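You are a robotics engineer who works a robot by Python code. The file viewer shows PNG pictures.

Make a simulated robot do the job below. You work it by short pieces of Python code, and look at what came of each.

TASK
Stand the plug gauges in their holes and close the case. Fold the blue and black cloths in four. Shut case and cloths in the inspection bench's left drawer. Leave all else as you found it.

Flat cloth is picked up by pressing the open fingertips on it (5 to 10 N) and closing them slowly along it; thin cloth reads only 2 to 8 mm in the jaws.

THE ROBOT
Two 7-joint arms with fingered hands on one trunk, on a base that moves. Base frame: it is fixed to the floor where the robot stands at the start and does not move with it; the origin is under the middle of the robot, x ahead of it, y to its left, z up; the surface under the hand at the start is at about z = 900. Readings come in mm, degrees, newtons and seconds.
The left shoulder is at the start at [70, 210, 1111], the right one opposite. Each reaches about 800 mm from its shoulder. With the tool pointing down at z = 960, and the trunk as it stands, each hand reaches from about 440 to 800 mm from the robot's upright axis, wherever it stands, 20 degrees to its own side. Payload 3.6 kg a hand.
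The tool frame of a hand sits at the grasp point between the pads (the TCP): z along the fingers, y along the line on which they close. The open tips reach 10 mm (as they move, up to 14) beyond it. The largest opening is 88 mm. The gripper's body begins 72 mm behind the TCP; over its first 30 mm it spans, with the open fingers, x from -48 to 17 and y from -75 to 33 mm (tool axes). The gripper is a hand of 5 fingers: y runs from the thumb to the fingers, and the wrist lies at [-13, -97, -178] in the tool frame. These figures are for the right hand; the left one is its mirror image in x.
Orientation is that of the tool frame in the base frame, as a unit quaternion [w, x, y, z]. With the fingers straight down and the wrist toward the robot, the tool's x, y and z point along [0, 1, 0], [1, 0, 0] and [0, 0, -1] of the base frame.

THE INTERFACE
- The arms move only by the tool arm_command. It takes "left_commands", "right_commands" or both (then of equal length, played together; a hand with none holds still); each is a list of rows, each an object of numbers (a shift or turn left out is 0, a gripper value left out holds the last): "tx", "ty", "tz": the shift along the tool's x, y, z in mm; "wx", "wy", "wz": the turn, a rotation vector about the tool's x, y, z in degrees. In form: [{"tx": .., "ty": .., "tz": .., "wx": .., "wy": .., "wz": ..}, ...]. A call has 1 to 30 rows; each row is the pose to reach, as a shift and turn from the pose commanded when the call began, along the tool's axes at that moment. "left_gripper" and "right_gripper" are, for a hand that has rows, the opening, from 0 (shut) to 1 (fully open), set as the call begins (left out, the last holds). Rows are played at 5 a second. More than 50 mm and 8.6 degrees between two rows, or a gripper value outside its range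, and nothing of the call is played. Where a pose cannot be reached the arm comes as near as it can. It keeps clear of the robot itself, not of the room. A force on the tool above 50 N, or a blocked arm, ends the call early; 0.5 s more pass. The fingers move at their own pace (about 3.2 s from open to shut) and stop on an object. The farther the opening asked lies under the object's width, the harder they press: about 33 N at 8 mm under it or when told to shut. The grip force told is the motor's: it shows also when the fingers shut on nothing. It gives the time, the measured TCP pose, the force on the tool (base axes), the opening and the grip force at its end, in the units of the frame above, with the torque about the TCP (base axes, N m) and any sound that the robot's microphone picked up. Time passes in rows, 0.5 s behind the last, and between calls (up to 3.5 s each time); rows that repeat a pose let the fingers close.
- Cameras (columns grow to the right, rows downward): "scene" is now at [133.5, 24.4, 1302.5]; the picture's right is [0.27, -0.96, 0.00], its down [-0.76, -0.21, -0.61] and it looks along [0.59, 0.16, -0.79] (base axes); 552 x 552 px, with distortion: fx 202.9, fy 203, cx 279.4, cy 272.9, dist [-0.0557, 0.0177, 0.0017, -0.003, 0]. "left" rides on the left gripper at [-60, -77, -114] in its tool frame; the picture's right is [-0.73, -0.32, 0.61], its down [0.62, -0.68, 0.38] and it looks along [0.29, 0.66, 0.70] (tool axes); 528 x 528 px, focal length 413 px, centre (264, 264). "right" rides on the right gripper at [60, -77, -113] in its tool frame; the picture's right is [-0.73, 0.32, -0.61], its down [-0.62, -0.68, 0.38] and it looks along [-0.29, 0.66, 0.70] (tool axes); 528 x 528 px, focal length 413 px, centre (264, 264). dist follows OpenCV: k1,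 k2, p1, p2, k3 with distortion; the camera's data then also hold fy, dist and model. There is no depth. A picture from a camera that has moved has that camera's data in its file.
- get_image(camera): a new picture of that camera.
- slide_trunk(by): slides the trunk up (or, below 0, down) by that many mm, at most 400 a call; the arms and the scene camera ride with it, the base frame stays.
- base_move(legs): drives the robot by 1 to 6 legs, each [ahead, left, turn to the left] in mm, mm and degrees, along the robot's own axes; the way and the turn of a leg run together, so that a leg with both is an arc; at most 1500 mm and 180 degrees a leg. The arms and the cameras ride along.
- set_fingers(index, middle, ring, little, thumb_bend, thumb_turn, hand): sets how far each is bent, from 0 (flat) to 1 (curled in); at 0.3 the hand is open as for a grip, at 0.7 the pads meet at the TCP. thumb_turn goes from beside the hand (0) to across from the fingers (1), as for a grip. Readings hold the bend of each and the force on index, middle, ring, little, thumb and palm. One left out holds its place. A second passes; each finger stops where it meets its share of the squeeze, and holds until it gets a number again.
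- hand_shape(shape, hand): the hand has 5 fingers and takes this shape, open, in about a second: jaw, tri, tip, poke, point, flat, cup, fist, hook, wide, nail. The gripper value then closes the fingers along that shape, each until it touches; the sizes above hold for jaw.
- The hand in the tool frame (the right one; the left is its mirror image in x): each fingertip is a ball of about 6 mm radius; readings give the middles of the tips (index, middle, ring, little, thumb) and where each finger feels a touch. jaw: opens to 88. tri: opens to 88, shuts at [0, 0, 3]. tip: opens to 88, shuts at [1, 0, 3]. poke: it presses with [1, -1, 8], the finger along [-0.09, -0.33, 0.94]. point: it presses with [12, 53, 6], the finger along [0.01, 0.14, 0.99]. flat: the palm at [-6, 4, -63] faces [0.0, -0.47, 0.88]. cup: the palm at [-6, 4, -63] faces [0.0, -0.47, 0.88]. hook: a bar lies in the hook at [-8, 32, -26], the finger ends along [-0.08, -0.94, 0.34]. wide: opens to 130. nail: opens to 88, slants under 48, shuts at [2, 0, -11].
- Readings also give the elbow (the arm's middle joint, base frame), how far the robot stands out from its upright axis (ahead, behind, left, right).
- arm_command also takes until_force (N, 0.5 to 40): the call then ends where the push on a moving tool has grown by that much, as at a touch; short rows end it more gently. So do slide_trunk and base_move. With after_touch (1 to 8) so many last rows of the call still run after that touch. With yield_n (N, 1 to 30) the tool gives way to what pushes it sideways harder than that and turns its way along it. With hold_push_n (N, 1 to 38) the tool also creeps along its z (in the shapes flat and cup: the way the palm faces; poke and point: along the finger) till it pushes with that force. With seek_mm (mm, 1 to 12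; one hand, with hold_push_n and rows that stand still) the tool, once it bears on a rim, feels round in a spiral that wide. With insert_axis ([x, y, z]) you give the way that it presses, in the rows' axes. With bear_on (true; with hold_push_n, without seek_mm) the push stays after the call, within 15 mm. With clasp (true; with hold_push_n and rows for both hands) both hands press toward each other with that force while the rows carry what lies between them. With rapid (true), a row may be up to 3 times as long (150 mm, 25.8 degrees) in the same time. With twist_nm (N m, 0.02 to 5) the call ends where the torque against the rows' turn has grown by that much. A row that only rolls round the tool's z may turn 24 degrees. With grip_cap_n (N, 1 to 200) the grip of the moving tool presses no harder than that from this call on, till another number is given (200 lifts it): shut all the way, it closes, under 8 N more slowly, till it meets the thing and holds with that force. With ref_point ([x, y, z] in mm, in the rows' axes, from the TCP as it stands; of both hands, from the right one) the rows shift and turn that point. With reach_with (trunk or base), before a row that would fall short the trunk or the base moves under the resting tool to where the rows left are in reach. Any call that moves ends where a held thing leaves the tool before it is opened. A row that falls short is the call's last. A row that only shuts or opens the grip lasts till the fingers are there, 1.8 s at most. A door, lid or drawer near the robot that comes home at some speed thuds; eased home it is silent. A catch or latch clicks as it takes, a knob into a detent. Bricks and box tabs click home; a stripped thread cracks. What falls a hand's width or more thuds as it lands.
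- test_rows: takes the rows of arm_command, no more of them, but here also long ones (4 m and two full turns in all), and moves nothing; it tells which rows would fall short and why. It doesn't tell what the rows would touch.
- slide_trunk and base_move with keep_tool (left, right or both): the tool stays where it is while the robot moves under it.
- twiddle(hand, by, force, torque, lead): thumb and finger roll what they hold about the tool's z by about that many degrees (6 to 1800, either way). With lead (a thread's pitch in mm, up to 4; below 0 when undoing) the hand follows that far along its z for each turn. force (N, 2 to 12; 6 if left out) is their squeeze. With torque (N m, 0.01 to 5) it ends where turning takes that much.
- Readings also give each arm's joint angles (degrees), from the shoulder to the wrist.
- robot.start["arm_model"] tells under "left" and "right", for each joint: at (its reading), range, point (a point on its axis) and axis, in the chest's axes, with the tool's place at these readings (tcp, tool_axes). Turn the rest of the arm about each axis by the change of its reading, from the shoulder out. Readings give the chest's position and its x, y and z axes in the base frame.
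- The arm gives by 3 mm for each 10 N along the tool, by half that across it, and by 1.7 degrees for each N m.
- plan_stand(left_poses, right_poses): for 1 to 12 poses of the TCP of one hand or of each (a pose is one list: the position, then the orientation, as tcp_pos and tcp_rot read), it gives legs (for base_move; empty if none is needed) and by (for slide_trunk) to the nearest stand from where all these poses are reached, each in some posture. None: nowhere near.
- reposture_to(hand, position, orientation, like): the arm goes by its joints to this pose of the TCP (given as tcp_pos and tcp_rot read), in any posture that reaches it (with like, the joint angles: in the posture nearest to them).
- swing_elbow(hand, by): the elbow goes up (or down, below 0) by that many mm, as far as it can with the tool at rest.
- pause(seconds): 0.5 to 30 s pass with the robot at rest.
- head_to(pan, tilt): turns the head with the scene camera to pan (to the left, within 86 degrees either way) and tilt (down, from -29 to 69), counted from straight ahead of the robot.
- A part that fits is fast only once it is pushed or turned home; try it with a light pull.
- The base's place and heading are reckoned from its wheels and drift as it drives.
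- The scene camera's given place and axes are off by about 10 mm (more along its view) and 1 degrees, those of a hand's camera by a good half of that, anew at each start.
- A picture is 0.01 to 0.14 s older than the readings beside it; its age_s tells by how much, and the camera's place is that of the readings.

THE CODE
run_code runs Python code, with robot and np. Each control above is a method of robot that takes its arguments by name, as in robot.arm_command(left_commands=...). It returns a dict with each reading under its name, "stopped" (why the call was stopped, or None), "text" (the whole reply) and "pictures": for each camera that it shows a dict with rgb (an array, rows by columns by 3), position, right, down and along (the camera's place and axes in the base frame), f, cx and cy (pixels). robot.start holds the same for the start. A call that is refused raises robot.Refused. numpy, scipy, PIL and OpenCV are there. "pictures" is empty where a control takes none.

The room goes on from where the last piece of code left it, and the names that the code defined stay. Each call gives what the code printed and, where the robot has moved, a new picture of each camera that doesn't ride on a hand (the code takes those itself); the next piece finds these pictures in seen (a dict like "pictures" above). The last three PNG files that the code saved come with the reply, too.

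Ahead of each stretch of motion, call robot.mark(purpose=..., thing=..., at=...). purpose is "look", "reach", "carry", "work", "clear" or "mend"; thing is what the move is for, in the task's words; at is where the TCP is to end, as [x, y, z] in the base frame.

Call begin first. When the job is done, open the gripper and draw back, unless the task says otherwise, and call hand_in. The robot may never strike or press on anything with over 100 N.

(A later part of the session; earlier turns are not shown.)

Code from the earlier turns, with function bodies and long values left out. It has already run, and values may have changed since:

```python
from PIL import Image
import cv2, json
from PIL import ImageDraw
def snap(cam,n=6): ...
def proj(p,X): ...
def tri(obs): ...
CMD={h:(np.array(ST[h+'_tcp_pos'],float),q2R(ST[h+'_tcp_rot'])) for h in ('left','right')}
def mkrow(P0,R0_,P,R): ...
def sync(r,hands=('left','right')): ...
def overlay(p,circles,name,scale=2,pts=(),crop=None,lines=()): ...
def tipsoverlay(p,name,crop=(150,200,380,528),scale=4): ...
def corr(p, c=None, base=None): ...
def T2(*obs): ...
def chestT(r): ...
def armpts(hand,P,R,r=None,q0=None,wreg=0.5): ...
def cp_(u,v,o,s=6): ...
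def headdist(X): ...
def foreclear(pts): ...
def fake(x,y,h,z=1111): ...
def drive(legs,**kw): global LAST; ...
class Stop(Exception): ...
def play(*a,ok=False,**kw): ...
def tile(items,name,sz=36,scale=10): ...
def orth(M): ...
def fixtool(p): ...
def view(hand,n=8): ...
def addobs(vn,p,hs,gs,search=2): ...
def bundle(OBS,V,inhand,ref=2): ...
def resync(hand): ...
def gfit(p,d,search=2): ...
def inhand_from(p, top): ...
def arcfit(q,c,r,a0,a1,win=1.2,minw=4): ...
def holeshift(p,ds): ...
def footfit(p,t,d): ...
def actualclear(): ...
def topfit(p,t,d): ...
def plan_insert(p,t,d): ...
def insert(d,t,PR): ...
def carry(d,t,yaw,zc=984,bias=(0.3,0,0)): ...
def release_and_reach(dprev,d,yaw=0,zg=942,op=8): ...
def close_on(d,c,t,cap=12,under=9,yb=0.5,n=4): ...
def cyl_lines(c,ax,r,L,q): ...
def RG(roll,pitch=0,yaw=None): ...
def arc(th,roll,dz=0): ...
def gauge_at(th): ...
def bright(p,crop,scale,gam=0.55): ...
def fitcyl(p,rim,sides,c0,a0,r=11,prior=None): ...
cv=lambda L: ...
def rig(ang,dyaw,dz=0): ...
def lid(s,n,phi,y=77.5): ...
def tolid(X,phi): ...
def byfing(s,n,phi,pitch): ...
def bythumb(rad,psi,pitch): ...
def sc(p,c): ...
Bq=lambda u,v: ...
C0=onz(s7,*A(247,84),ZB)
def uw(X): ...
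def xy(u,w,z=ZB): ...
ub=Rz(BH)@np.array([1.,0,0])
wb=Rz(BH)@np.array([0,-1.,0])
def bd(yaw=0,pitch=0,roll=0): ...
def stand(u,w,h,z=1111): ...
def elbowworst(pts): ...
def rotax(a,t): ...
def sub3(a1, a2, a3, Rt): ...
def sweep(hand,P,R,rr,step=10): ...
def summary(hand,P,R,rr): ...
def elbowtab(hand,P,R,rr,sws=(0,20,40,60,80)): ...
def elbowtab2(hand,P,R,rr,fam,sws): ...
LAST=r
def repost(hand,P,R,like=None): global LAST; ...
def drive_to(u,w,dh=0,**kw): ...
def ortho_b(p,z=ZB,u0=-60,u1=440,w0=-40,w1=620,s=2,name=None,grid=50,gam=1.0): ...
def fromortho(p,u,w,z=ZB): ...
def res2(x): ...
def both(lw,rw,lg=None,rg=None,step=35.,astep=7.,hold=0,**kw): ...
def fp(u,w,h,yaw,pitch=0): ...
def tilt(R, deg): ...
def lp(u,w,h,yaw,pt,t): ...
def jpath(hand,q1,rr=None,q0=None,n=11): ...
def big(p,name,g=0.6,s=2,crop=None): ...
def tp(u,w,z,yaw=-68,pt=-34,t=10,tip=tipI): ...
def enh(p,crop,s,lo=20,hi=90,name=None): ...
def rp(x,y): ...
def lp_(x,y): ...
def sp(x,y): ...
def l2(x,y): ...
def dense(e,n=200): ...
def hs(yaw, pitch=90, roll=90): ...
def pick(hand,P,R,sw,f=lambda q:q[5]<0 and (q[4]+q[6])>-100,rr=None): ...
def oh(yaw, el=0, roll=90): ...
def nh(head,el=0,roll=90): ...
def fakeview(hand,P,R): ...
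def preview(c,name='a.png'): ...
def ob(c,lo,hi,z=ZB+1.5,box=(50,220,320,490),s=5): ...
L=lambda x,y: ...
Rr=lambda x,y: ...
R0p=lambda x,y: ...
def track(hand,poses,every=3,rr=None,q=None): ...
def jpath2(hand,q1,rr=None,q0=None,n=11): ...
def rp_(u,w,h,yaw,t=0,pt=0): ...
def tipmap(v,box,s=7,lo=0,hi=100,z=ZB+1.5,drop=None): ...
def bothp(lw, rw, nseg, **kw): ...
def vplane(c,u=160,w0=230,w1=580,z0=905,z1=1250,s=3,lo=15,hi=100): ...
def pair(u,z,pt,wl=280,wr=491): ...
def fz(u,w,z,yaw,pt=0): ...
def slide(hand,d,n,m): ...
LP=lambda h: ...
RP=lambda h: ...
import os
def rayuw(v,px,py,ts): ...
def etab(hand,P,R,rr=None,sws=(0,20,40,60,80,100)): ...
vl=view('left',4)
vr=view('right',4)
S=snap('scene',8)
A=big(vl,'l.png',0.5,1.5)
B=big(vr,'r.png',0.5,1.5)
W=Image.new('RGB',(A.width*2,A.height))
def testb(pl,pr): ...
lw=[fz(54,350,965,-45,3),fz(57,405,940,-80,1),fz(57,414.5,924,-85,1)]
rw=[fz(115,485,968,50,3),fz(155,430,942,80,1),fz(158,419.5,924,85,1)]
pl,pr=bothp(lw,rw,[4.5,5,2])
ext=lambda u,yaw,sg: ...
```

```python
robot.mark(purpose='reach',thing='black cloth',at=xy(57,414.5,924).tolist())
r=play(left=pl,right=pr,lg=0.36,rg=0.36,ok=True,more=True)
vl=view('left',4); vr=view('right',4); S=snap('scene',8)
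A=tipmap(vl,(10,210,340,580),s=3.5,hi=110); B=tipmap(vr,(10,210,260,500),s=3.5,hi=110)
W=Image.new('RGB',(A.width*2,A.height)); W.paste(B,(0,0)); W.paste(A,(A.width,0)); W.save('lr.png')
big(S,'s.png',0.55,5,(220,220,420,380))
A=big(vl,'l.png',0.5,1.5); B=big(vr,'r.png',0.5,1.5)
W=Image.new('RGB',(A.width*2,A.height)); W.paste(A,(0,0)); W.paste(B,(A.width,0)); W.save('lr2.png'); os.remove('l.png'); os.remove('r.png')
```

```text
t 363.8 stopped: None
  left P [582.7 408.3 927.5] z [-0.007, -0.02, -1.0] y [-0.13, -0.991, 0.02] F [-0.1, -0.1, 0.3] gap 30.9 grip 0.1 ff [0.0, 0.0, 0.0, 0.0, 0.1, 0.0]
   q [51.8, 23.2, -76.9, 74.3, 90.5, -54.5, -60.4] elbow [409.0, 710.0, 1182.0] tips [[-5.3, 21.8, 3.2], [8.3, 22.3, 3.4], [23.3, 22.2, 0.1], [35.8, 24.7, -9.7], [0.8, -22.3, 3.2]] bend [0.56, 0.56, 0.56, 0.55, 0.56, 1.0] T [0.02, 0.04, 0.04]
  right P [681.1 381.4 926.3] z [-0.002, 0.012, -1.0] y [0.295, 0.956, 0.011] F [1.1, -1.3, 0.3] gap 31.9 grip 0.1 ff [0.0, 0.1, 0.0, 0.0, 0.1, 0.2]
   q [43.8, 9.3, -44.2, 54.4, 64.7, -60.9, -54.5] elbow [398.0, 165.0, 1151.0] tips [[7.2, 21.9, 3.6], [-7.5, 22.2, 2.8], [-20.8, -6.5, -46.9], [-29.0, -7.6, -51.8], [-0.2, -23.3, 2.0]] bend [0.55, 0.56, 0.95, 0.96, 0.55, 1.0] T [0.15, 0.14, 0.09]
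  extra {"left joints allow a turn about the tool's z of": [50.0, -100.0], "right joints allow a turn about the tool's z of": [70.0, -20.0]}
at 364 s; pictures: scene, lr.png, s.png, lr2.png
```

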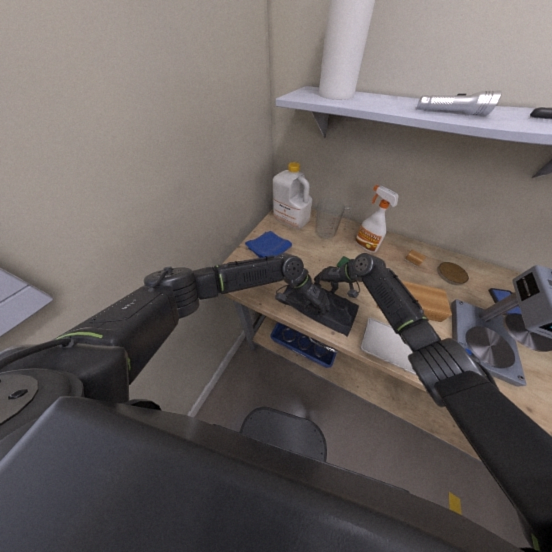

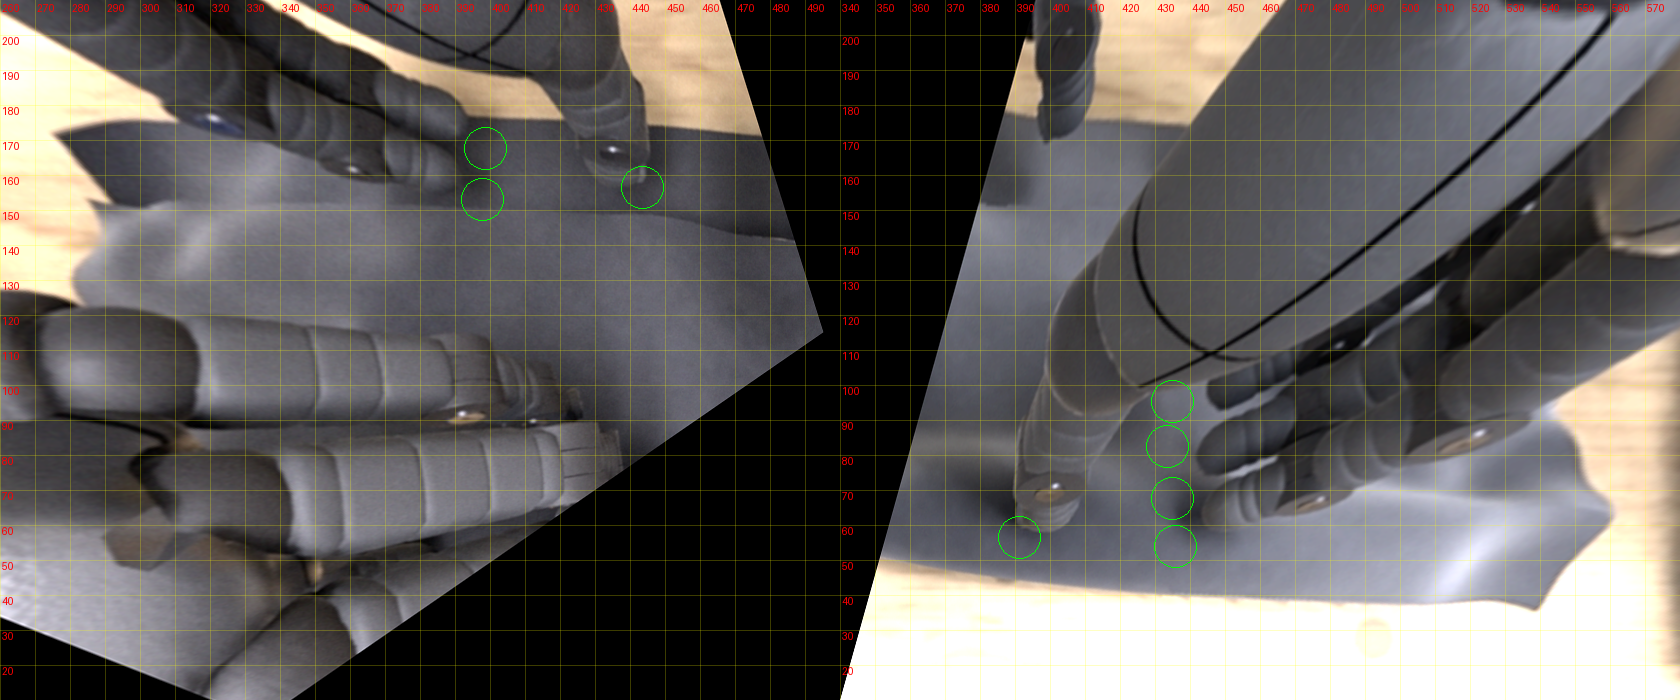

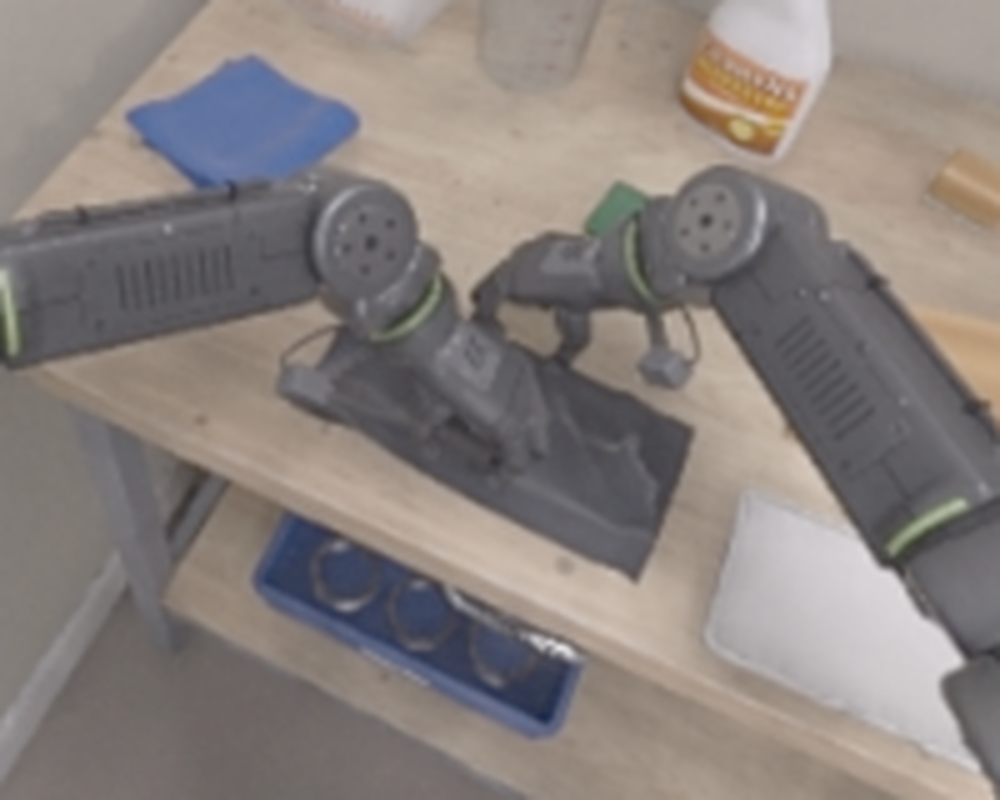

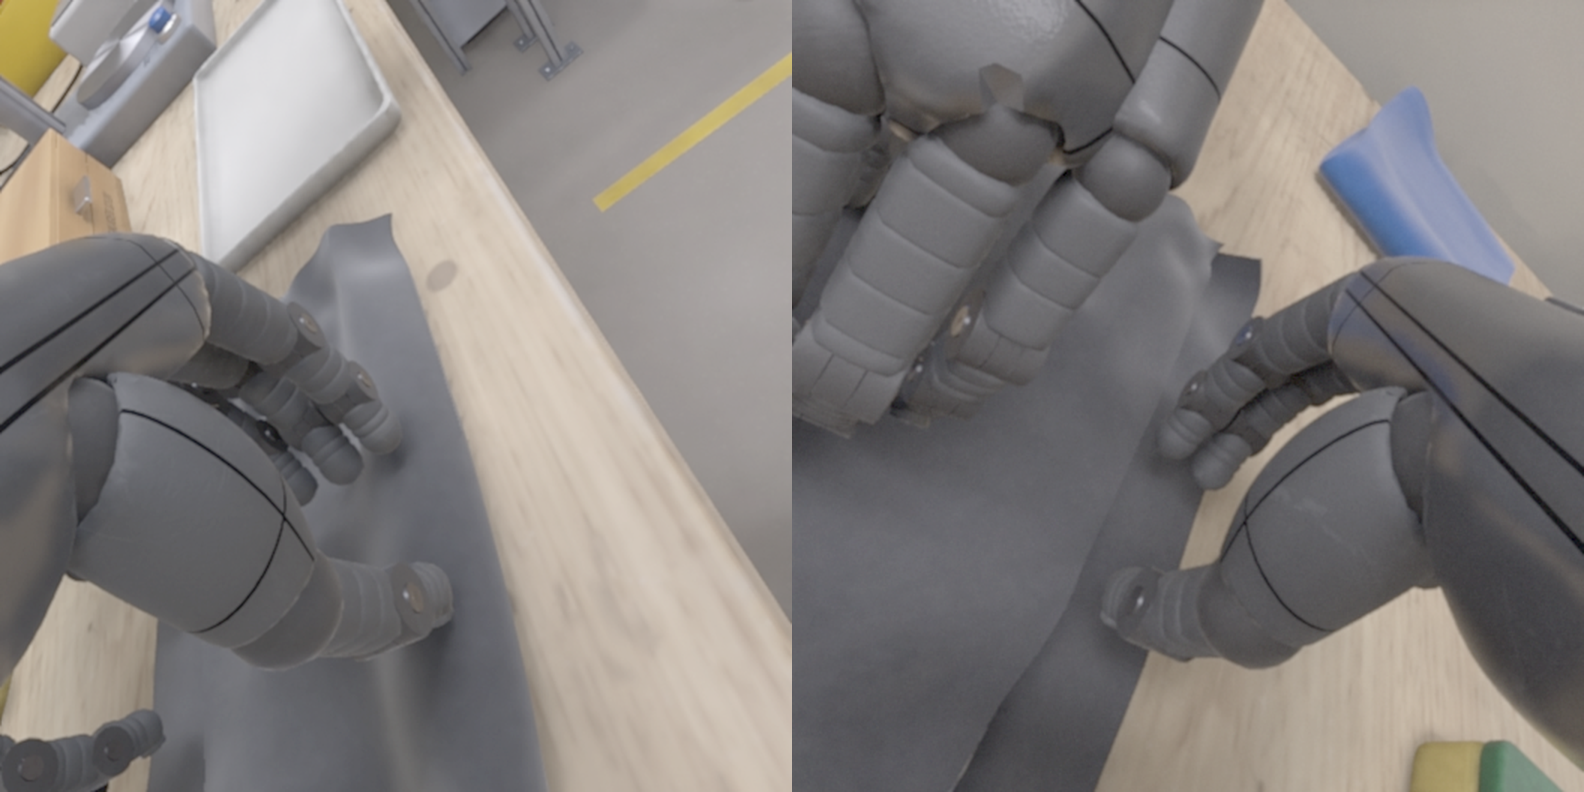

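```python
robot.mark(purpose='work',thing='black cloth',at=xy(57,415,912).tolist())
pl,pr=bothp([fz(57,415,913,-85,0.5)],[fz(156.5,419,914,85,1.5)],[2.5])
r=play(left=pl,right=pr,ok=True)
r=play(left=[CMD['left']]*5,right=[CMD['right']]*5,hold_push_n=7,ok=True,more=True)
if not r['stopped']:
    r=play(left=[CMD['left']]*10,right=[CMD['right']]*10,lg=0,rg=0,hold_push_n=8,grip_cap_n=10,ok=True,more=True)
for h in ('left','right'):
    T=np.array(r[h+'_fingertips']); print(h,np.linalg.norm(T[0]-T[4]),np.linalg.norm(T[1]-T[4]))
def pics(lo=0,hi=110,crop=(220,220,420,380)):
    global vl,vr,S
    vl=view('left',4); vr=view('right',4); S=snap('scene',8)
    big(S,'s.png',0.55,5,crop)
    A=big(vl,'l.png',0.5,1.5); B=big(vr,'r.png',0.5,1.5)
    W=Image.new('RGB',(A.width*2,A.height)); W.paste(A,(0,0)); W.paste(B,(A.width,0)); W.save('lr2.png'); os.remove('l.png'); os.remove('r.png')
pics()
```

```text
t 364.8 stopped: None
  left P [582.7 407.8 916.5] z [-0.003, -0.01, -1.0] y [-0.13, -0.992, 0.01] F [-0.7, 0.1, 0.5] gap 30.9 grip 0.0 ff [0.0, 0.0, 0.0, 0.0, 0.0, 0.0]
  right P [679.6 382.5 916.1] z [0.002, 0.024, -1.0] y [0.295, 0.955, 0.023] F [0.5, -1.0, 0.4] gap 31.9 grip 0.1 ff [0.0, 0.1, 0.0, 0.0, 0.0, 0.0]
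  extra {"left joints allow a turn about the tool's z of": [50.0, -100.0], "right joints allow a turn about the tool's z of": [70.0, -20.0]}
t 366.5 stopped: None
  left P [582.1 407.3 910.9] z [-0.001, -0.008, -1.0] y [-0.13, -0.992, 0.008] F [0.4, 0.1, 8.9] gap 31.9 grip 0.1 ff [0.0, 0.0, 0.1, 0.0, 0.1, 0.1]
   q [50.7, 21.4, -77.1, 70.9, 89.9, -53.6, -62.4] elbow [408.0, 701.0, 1175.0] tips [[-5.3, 21.8, 3.2], [9.1, 22.5, 3.3], [23.3, 22.2, 0.1], [35.8, 24.7, -9.7], [0.4, -23.6, 3.5]] bend [0.56, 0.56, 0.56, 0.55, 0.56, 1.0] T [0.1, -0.03, 0.04]
  right P [679.3 383.3 911. ] z [0.005, 0.021, -1.0] y [0.295, 0.955, 0.022] F [0.4, -1.5, 8.9] gap 30.6 grip 0.1 ff [0.0, 0.0, 0.1, 0.1, 0.0, 0.0]
   q [43.4, 7.8, -43.8, 50.4, 65.5, -58.6, -58.1] elbow [397.0, 172.0, 1149.0] tips [[8.4, 20.7, 3.1], [-7.5, 22.2, 2.8], [-20.8, -6.5, -46.9], [-29.0, -7.6, -51.8], [0.4, -23.0, 3.8]] bend [0.56, 0.56, 0.95, 0.96, 0.57, 1.0] T [-0.02, 0.14, 0.04]
  extra {'left_mean force': [0.1, 0.35, 4.49], 'right_mean force': [0.87, -1.29, 4.41], "left joints allow a turn about the tool's z of": [50.0, -110.0], "right joints allow a turn about the tool's z of": [70.0, -20.0]}
t 370.5 stopped: None
  left P [582.4 406.3 912.4] z [0.001, -0.01, -1.0] y [-0.13, -0.992, 0.01] F [-0.3, -2.2, 8.3] gap 0.0 grip 10.3 ff [0.0, 0.0, 0.1, 0.0, 0.0, 0.0]
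   q [50.7, 21.4, -76.9, 70.9, 90.0, -53.8, -62.6] elbow [408.0, 700.0, 1175.0] tips [[-5.7, 1.9, 3.3], [9.2, 1.0, 4.4], [23.7, -0.7, 0.9], [35.4, -0.5, -9.3], [-0.4, -9.0, 3.5]] bend [0.7, 0.71, 0.72, 0.72, 0.7, 1.0] T [0.09, -0.04, -0.01]
  right P [679.6 384.1 911.7] z [0.006, 0.025, -1.0] y [0.295, 0.955, 0.026] F [-0.6, 0.1, 7.6] gap 0.0 grip 10.0 ff [0.0, 0.1, 0.0, 0.0, 0.1, 0.0]
   q [43.4, 7.8, -43.7, 50.3, 65.6, -58.5, -58.2] elbow [397.0, 173.0, 1149.0] tips [[8.8, 1.5, 2.7], [-5.3, 1.6, 3.9], [-21.4, -4.3, -54.3], [-30.3, -5.5, -58.8], [-0.4, -9.7, 3.5]] bend [0.68, 0.7, 1.0, 1.0, 0.7, 1.0] T [0.14, 0.06, 0.02]
  extra {'left_mean force': [0.89, -1.89, 8.42], 'right_mean force': [-0.97, 0.14, 7.98], "left joints allow a turn about the tool's z of": [50.0, -110.0], "right joints allow a turn about the tool's z of": [70.0, -20.0]}
left 12.121881042148532 13.891364223862247
right 14.516197849299244 12.323148948219362
at 371 s; pictures: scene, s.png, lr2.png
```

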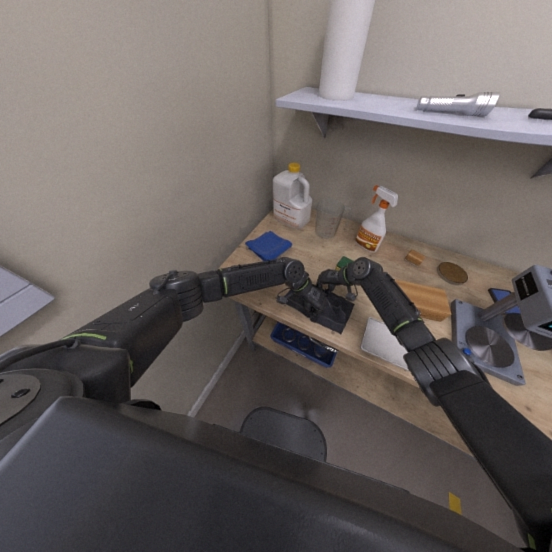

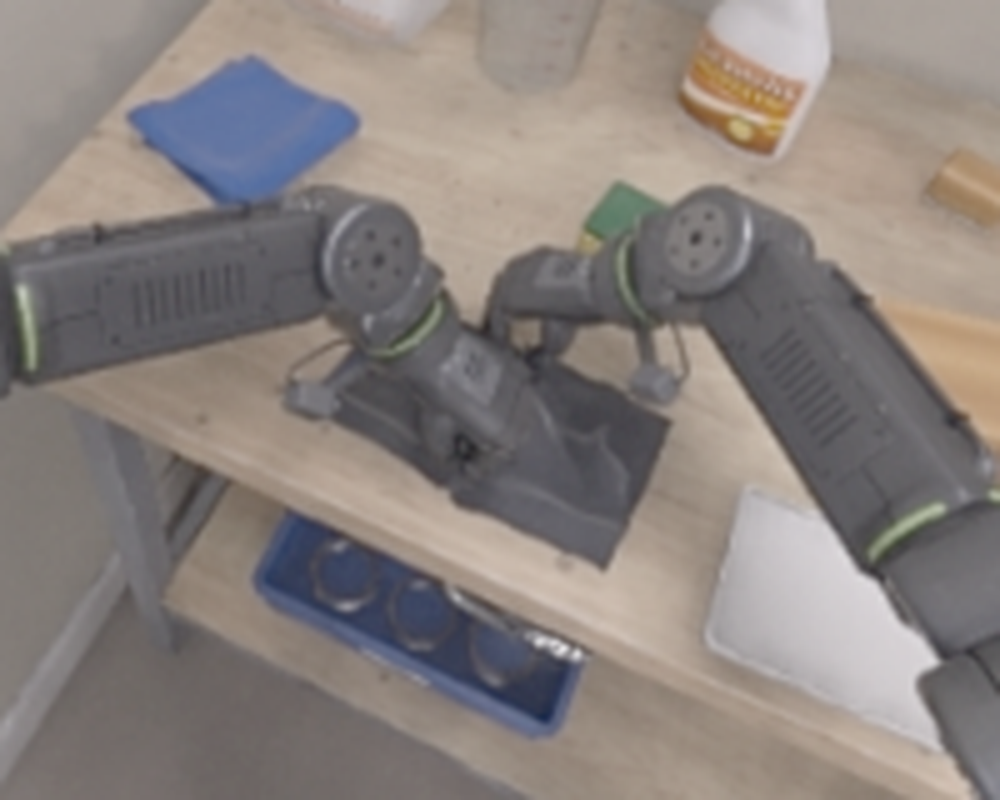

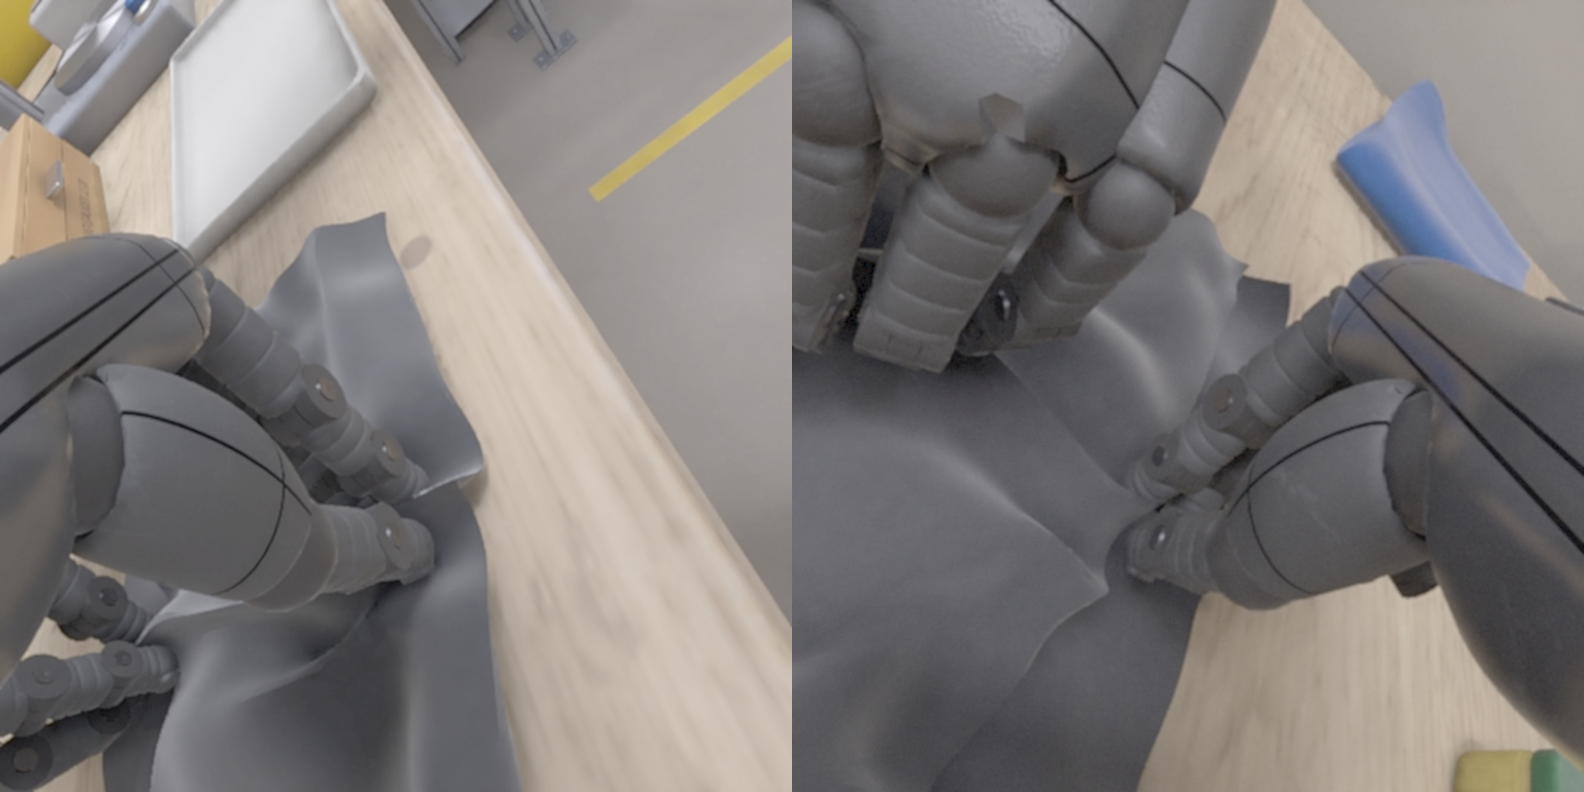

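```python
lw=[fz(57,416,935,-85,0.5),fz(57,408,1000,-85,0),fz(57,385,1056,-85,0)]
rw=[fz(156,418,935,85,1.5),fz(156,410,1000,85,3),fz(156,386,1056,85,5)]
pl,pr=bothp(lw,rw,[2,4,4])
t=testb(pl,pr); print(t)
if t.startswith('every'):
    robot.mark(purpose='work',thing='black cloth',at=xy(57,385,1056).tolist())
    r=play(left=pl,right=pr,ok=True,more=True)
    for h in ('left','right'):
        T=np.array(r[h+'_fingertips']); print(h,np.linalg.norm(T[0]-T[4]),np.linalg.norm(T[1]-T[4]))
    pics(crop=(220,200,420,360))
```

```text
every row is in reach
left fingertips at the last pose, as now bent (base frame): [[584.0, 437.0, 1053.0], [599.0, 436.0, 1051.0], [613.0, 435.0, 1055.0], [626.0, 434.0, 1066.0], [591.0, 448.0, 1052.0]]
right fingertips at the last pose, as now bent (base frame): [[678.0, 419.0, 1052.0], [692.0, 415.0, 1051.0], [704.0, 399.0, 1109.0], [713.0, 395.0, 1113.0], [684.0, 406.0, 1051.0]]
  NOTE left off by [ 0.8  1.3 -3.4]
  NOTE right off by [ 0.1 -1.1 -5.2]
t 373.3 stopped: None
  left P [ 590.1  438.4 1056.1] z [-0.004, -0.002, -1.0] y [-0.122, -0.993, 0.002] F [2.2, -1.6, -0.1] gap 0.0 grip 9.6 ff [0.1, 0.0, 0.0, 0.1, 0.1, 0.0]
   q [62.2, 32.5, -72.7, 90.9, 93.4, -65.0, -47.7] elbow [422.0, 756.0, 1238.0] tips [[-4.2, 2.5, 4.1], [9.3, 1.7, 4.3], [22.5, -0.7, 0.7], [35.4, -0.5, -9.3], [0.5, -9.4, 3.5]] bend [0.7, 0.7, 0.72, 0.72, 0.7, 1.0] T [0.02, 0.03, -0.04]
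  right P [ 685.9  414.1 1054.3] z [0.02, 0.078, -0.997] y [0.298, 0.951, 0.08] F [-2.3, 0.1, 0.1] gap 0.0 grip 9.9 ff [0.1, 0.0, 0.1, 0.1, 0.0, 0.0]
   q [50.9, 13.0, -45.9, 71.6, 66.9, -68.8, -37.5] elbow [419.0, 145.0, 1182.0] tips [[9.4, 1.1, 2.9], [-8.6, 0.9, 4.5], [-21.4, -4.3, -54.3], [-30.3, -5.5, -58.8], [-0.8, -9.7, 3.5]] bend [0.69, 0.71, 1.0, 1.0, 0.7, 1.0] T [0.13, 0.01, -0.04]
  extra {"left joints allow a turn about the tool's z of": [70.0, -160.0], "right joints allow a turn about the tool's z of": [70.0, -40.0]}
left 12.80859086707043 14.187670703818862
right 14.867414032036642 13.198484761517134
at 374 s; pictures: scene, s.png, lr2.png
```

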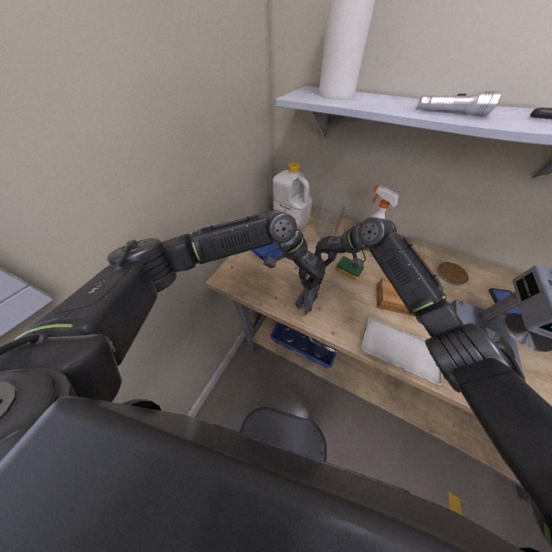

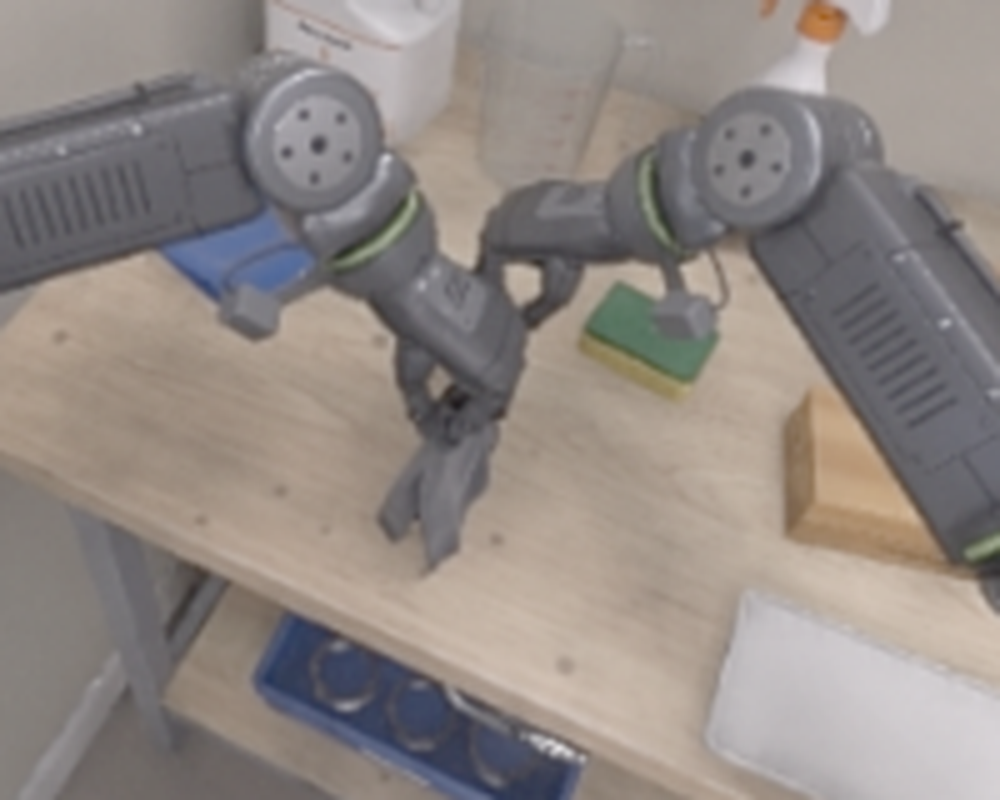

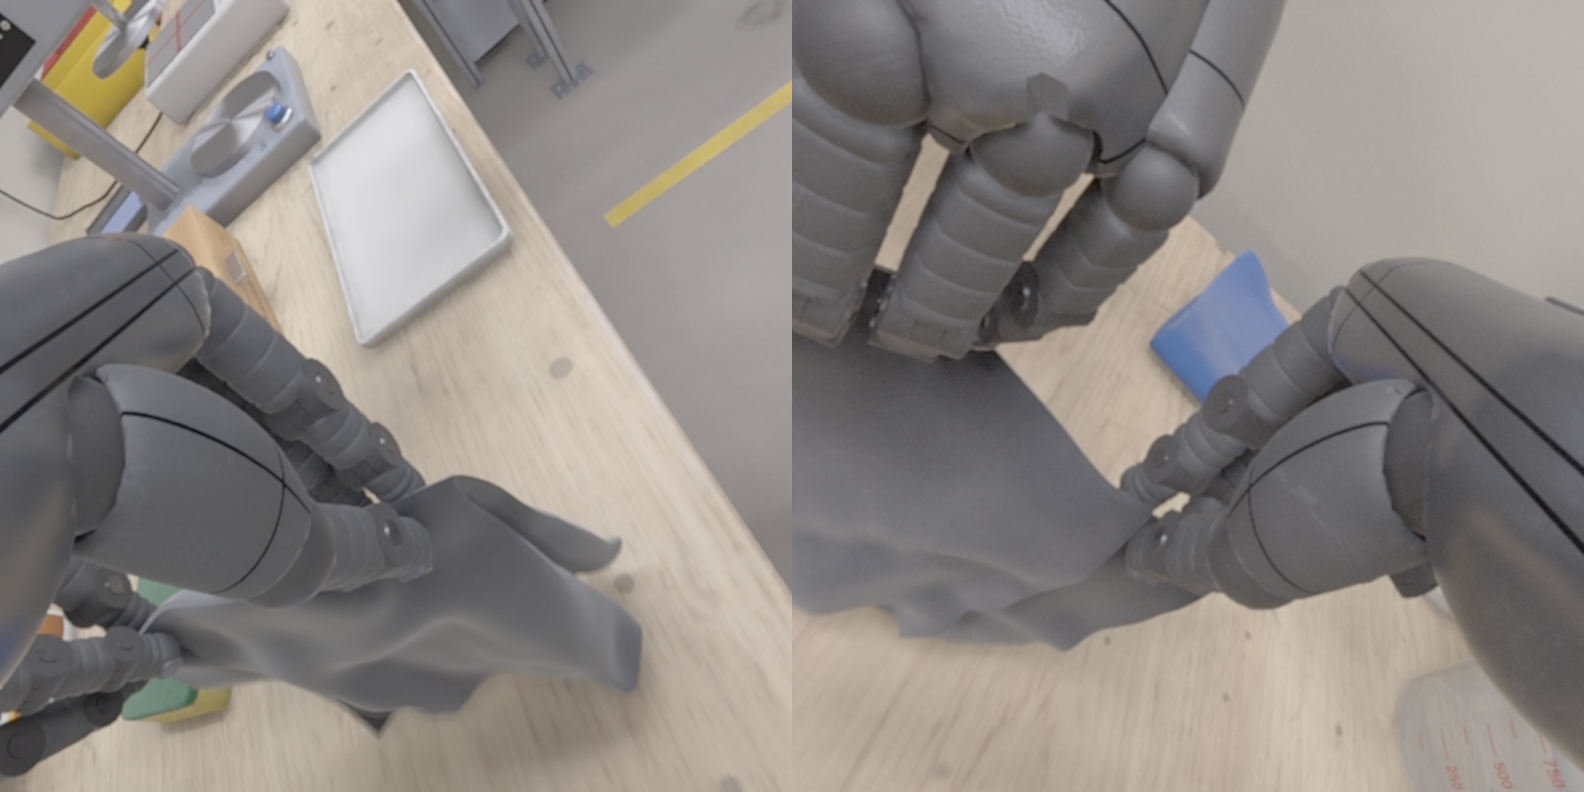

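```python
vl=view('left',8); vr=view('right',8)
enh(vr,(0,300,300,470),5,20,110,'r.png'); enh(vl,(80,300,450,510),4,10,110,'l.png')
def wplane(c,w,u0=0,u1=220,z0=900,z1=1080,s=5,lo=15,hi=100):
    us=u0+(np.arange(int((u1-u0)*s))+.5)/s; zs=z1-(np.arange(int((z1-z0)*s))+.5)/s
    Z,U=np.meshgrid(zs,us,indexing='ij'); Pw=C0[None,:]+U.reshape(-1,1)*ub+w*wb; Pw[:,2]=Z.ravel()
    uv=proj(c,Pw)-0.5
    im=cv2.remap(np.asarray(c['rgb']),uv[:,0].reshape(Z.shape).astype(np.float32),uv[:,1].reshape(Z.shape).astype(np.float32),cv2.INTER_CUBIC)
    I=Image.fromarray((np.clip((im.astype(float)-lo)/(hi-lo),0,1)*255).astype(np.uint8)); d=ImageDraw.Draw(I,'RGBA')
    for z in range(z0,z1,20): d.line([(0,(z1-z)*s),(I.width,(z1-z)*s)],fill=(255,255,0,90)); d.text((2,(z1-z)*s),str(z),fill=(255,0,0,255))
    for u in range(u0,u1,20): d.line([((u-u0)*s,0),((u-u0)*s,I.height)],fill=(255,255,0,90)); d.text(((u-u0)*s,2),str(u),fill=(255,0,0,255))
    return I
A=wplane(corr(vl),372,s=3.5,lo=10,hi=110); B=wplane(corr(vr),400,s=3.5,lo=20,hi=110)
W=Image.new('RGB',(A.width*2,A.height)); W.paste(A,(0,0)); W.paste(B,(A.width,0)); W.save('lr.png')
```

```text
at 374 s; pictures: r.png, l.png, lr.png
```

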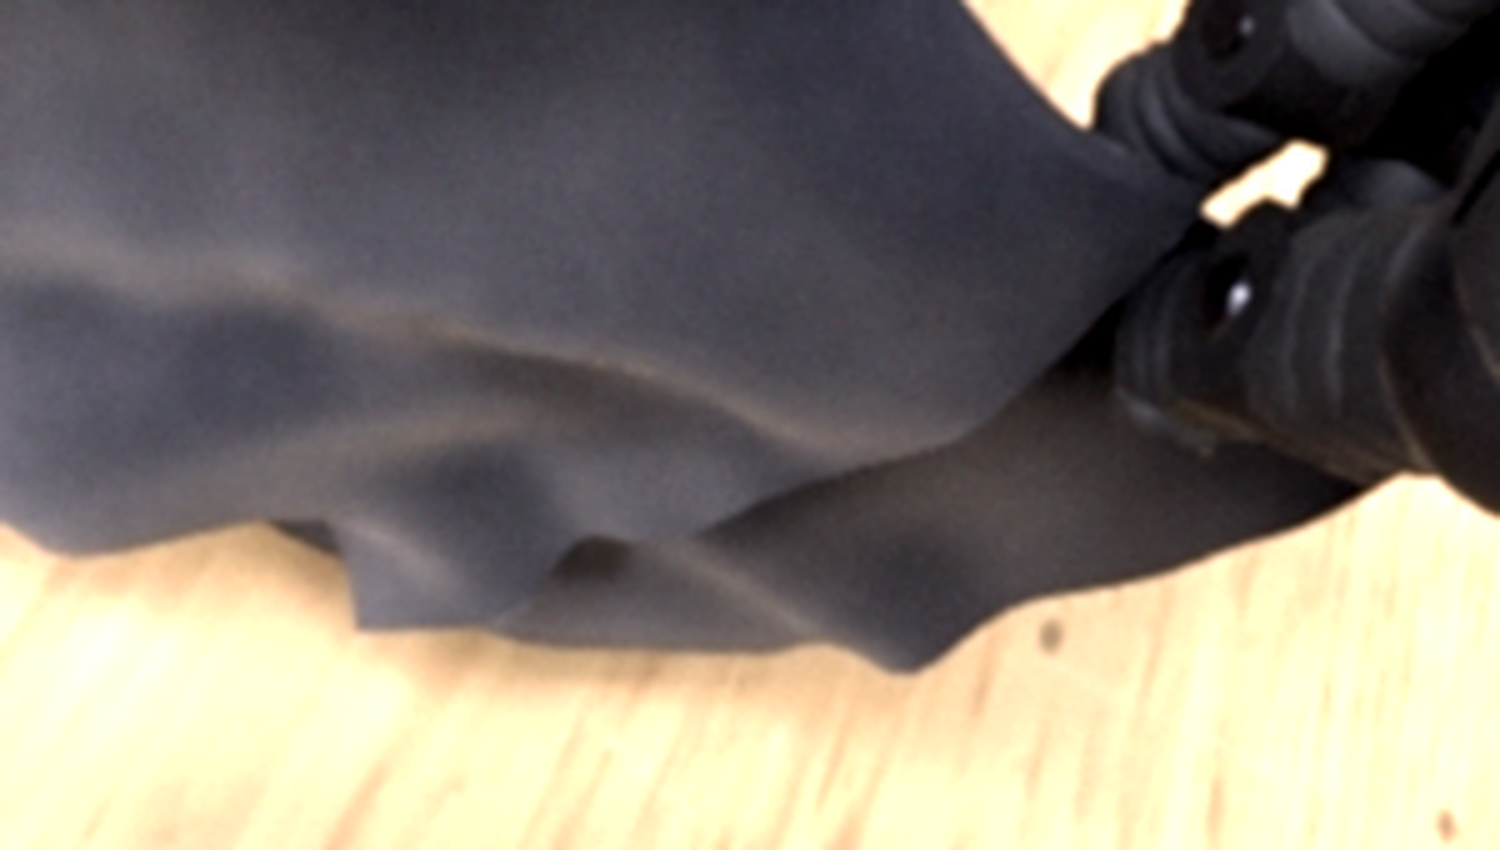

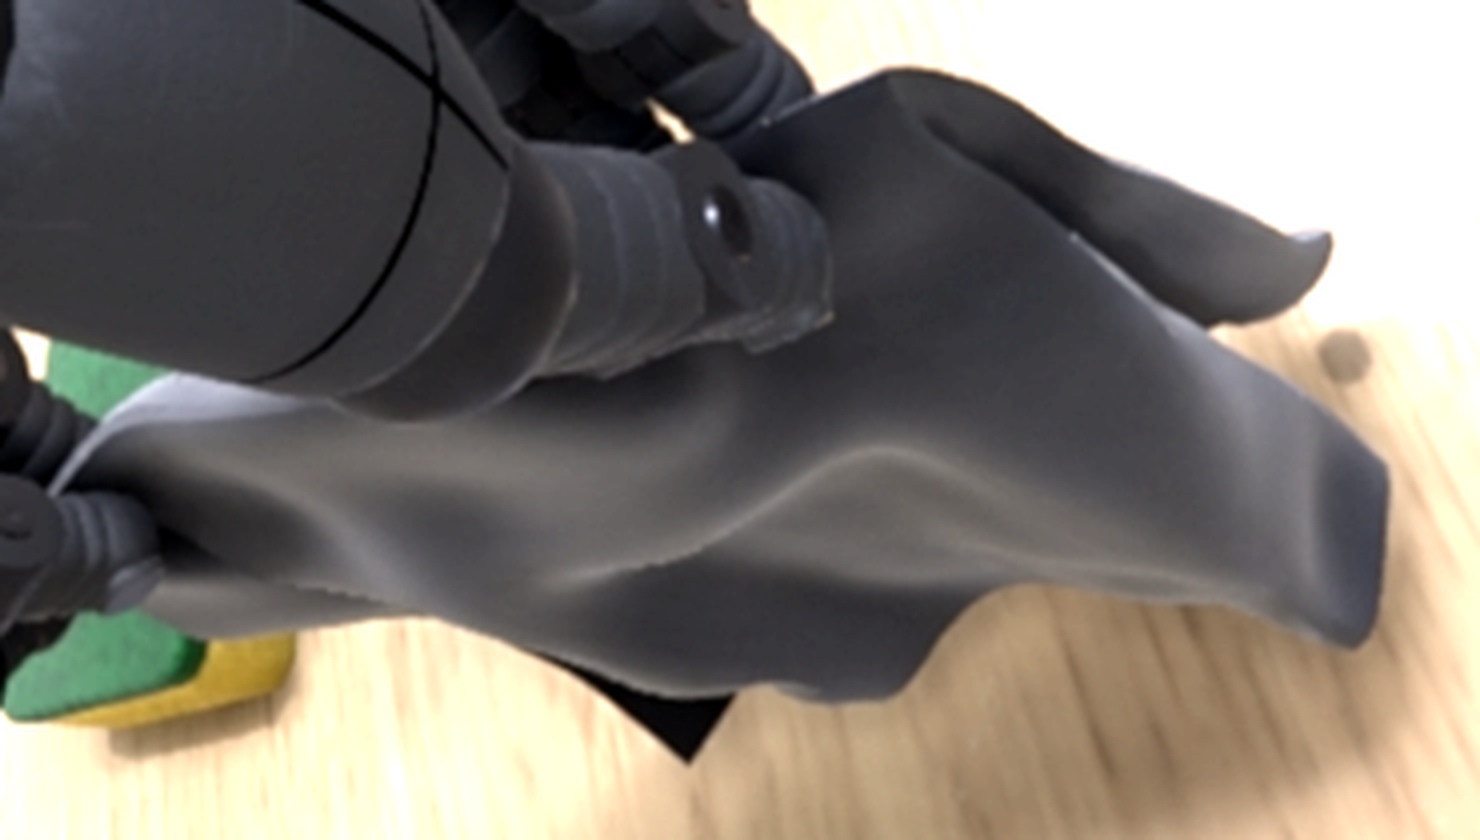

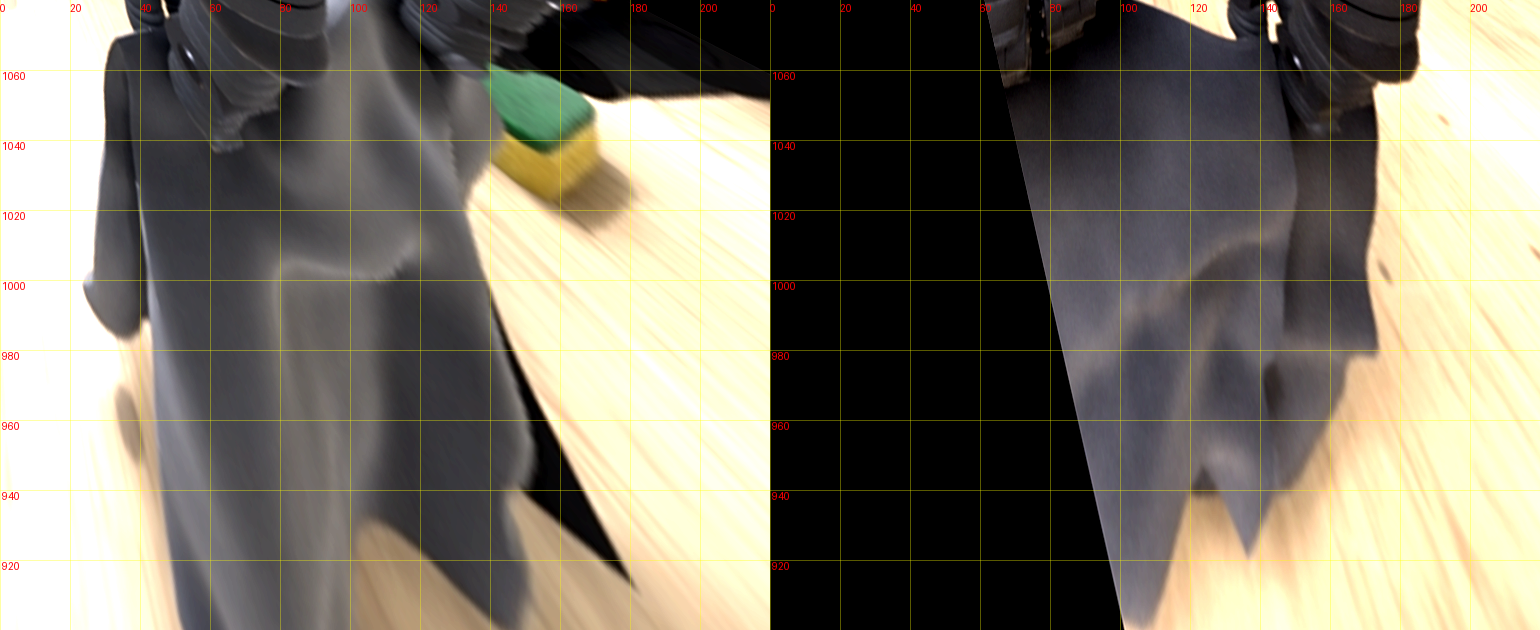

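```python
S=snap('scene',10)
I=enh(S,(285,275,335,325),18,0,140,'s.png')
for a,b in (((305,315.6),(413,358.7)),((295.6,304),(427,416))):
    X=tri([(corr(S),*a),(corr(vl),*b)]); print(X, uw(X[0] if isinstance(X,tuple) else X))
print(rayuw(vr,358/5,300+628/5,[200,220,240,260]))
print(rayuw(vr,70/5,300+555/5,[200,220,240,260]))
print(rayuw(vr,905/5,300+672/5,[180,200,220,240,260]))
print(rayuw(vl,80+690/4,300+763/4,[220,240,260,280]))
print(rayuw(vl,413,358.7,[220,240,260,280]))
print(rayuw(vl,427,416,[200,220,240,260,280]))
```

```text
(array([565.4, 431.1, 925.1]), [3.8394642196639284, 3.839464219663697]) [ 35.  395.9 925.1]
(array([574. , 469.7, 967.6]), [1.0070094378100736, 1.0070094378100445]) [ 35.2 356.4 967.6]
[array([125., 417., 979.]), array([129., 411., 960.]), array([133., 406., 942.]), array([136., 400., 923.])]
[array([104., 420., 976.]), array([105., 415., 956.]), array([106., 410., 937.]), array([108., 404., 918.])]
[array([ 159.,  413., 1013.]), array([166., 406., 996.]), array([174., 399., 978.]), array([181., 393., 961.]), array([189., 386., 944.])]
[array([119., 352., 995.]), array([131., 356., 979.]), array([142., 360., 964.]), array([154., 364., 948.])]
[array([ 30., 384., 965.]), array([ 34., 391., 946.]), array([ 38., 397., 928.]), array([ 41., 404., 910.])]
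[array([ 34., 355., 978.]), array([ 38., 359., 959.]), array([ 42., 364., 940.]), array([ 47., 368., 921.]), array([ 51., 372., 902.])]
at 374 s; pictures: s.png
```

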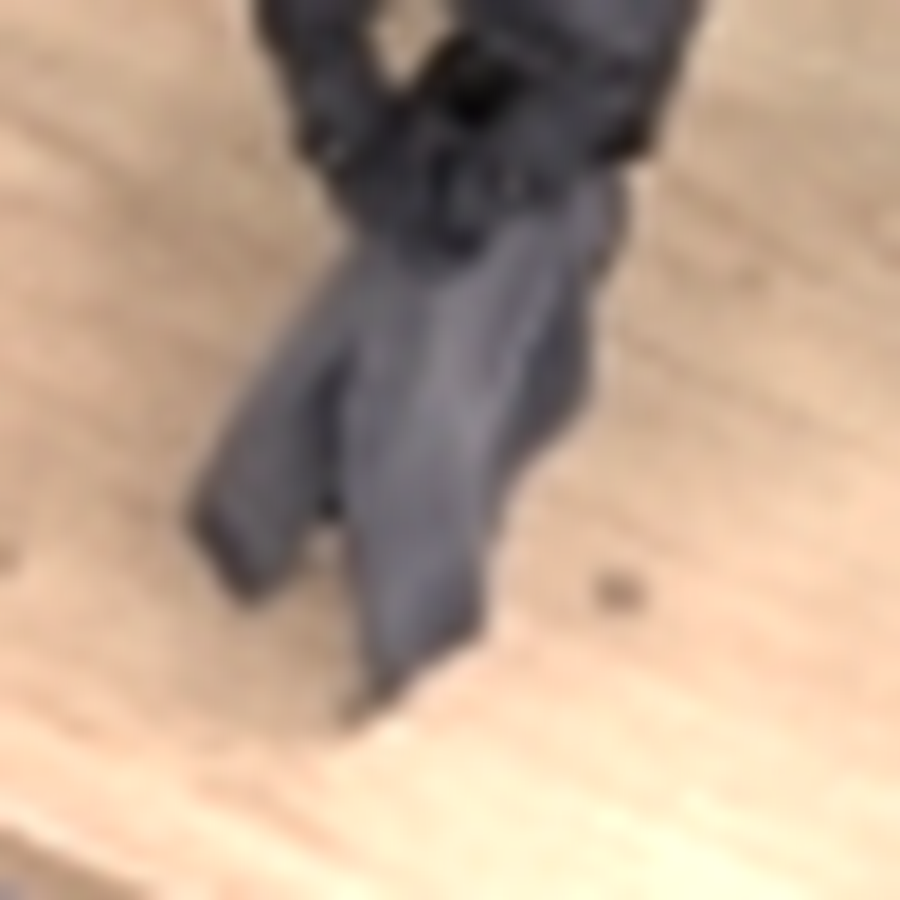

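```python
wp=[(345,1048,8),(322,1037,17),(360,1020,20),(408,1002,20),(455,974,20),(487,942,20),(502,920,20)]
lw=[fz(57,w,z,-85,-p) for w,z,p in wp]; rw=[fz(156,w,z+1.5,85,p+3) for w,z,p in wp]
pl,pr=bothp(lw,rw,[2,2,1.5,1.7,2,2,1.8])
t=testb(pl,pr); print(t)
track('left',pl,3); track('right',pr,3)
```

```text
every row is in reach
left fingertips at the last pose, as now bent (base frame): [[559.0, 324.0, 915.0], [574.0, 323.0, 914.0], [587.0, 322.0, 919.0], [600.0, 316.0, 929.0], [567.0, 335.0, 920.0]]
right fingertips at the last pose, as now bent (base frame): [[653.0, 305.0, 918.0], [670.0, 301.0, 916.0], [674.0, 270.0, 970.0], [683.0, 265.0, 973.0], [660.0, 293.0, 913.0]]
0 [  57.  375. 1058.] [67, 34, -79, 91, 97, -63, -48] err 0.0 m 18 elb [-167.  102. 1259.]
3 [  57.  328. 1043.] [79, 34, -95, 90, 97, -62, -46] err 0.0 m 19 elb [-156.   98. 1303.]
6 [  57.  388. 1013.] [79, 23, -101, 86, 91, -60, -35] err 0.0 m 21 elb [-121.  149. 1297.]
9 [ 57. 460. 973.] [73, 11, -101, 77, 85, -58, -31] err 0.0 m 23 elb [-104.  209. 1264.]
12 [ 57. 498. 930.] [66, 3, -99, 66, 81, -57, -33] err 0.0 m 24 elb [-108.  254. 1229.]
13 [ 57. 502. 924.] [65, 2, -98, 65, 80, -58, -33] err 0.0 m 23 elb [-110.  259. 1223.]
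0 [ 156.  376. 1058.] [55, 15, -53, 70, 73, -63, -37] err 0.0 m 18 elb [ -35.  710. 1197.]
3 [ 156.  328. 1045.] [54, 11, -57, 63, 83, -49, -46] err 0.0 m 32 elb [ -40.  692. 1189.]
6 [ 156.  388. 1014.] [46, 20, -52, 68, 92, -47, -59] err 0.0 m 34 elb [ -62.  743. 1162.]
9 [156. 460. 974.] [39, 26, -47, 68, 99, -50, -70] err 0.0 m 31 elb [ -84.  781. 1148.]
12 [156. 498. 931.] [35, 25, -42, 60, 102, -53, -82] err 0.0 m 28 elb [ -97.  784. 1136.]
13 [156. 502. 925.] [35, 25, -42, 59, 103, -54, -84] err 0.0 m 27 elb [ -98.  783. 1135.]
at 374 s; pictures: scene
```

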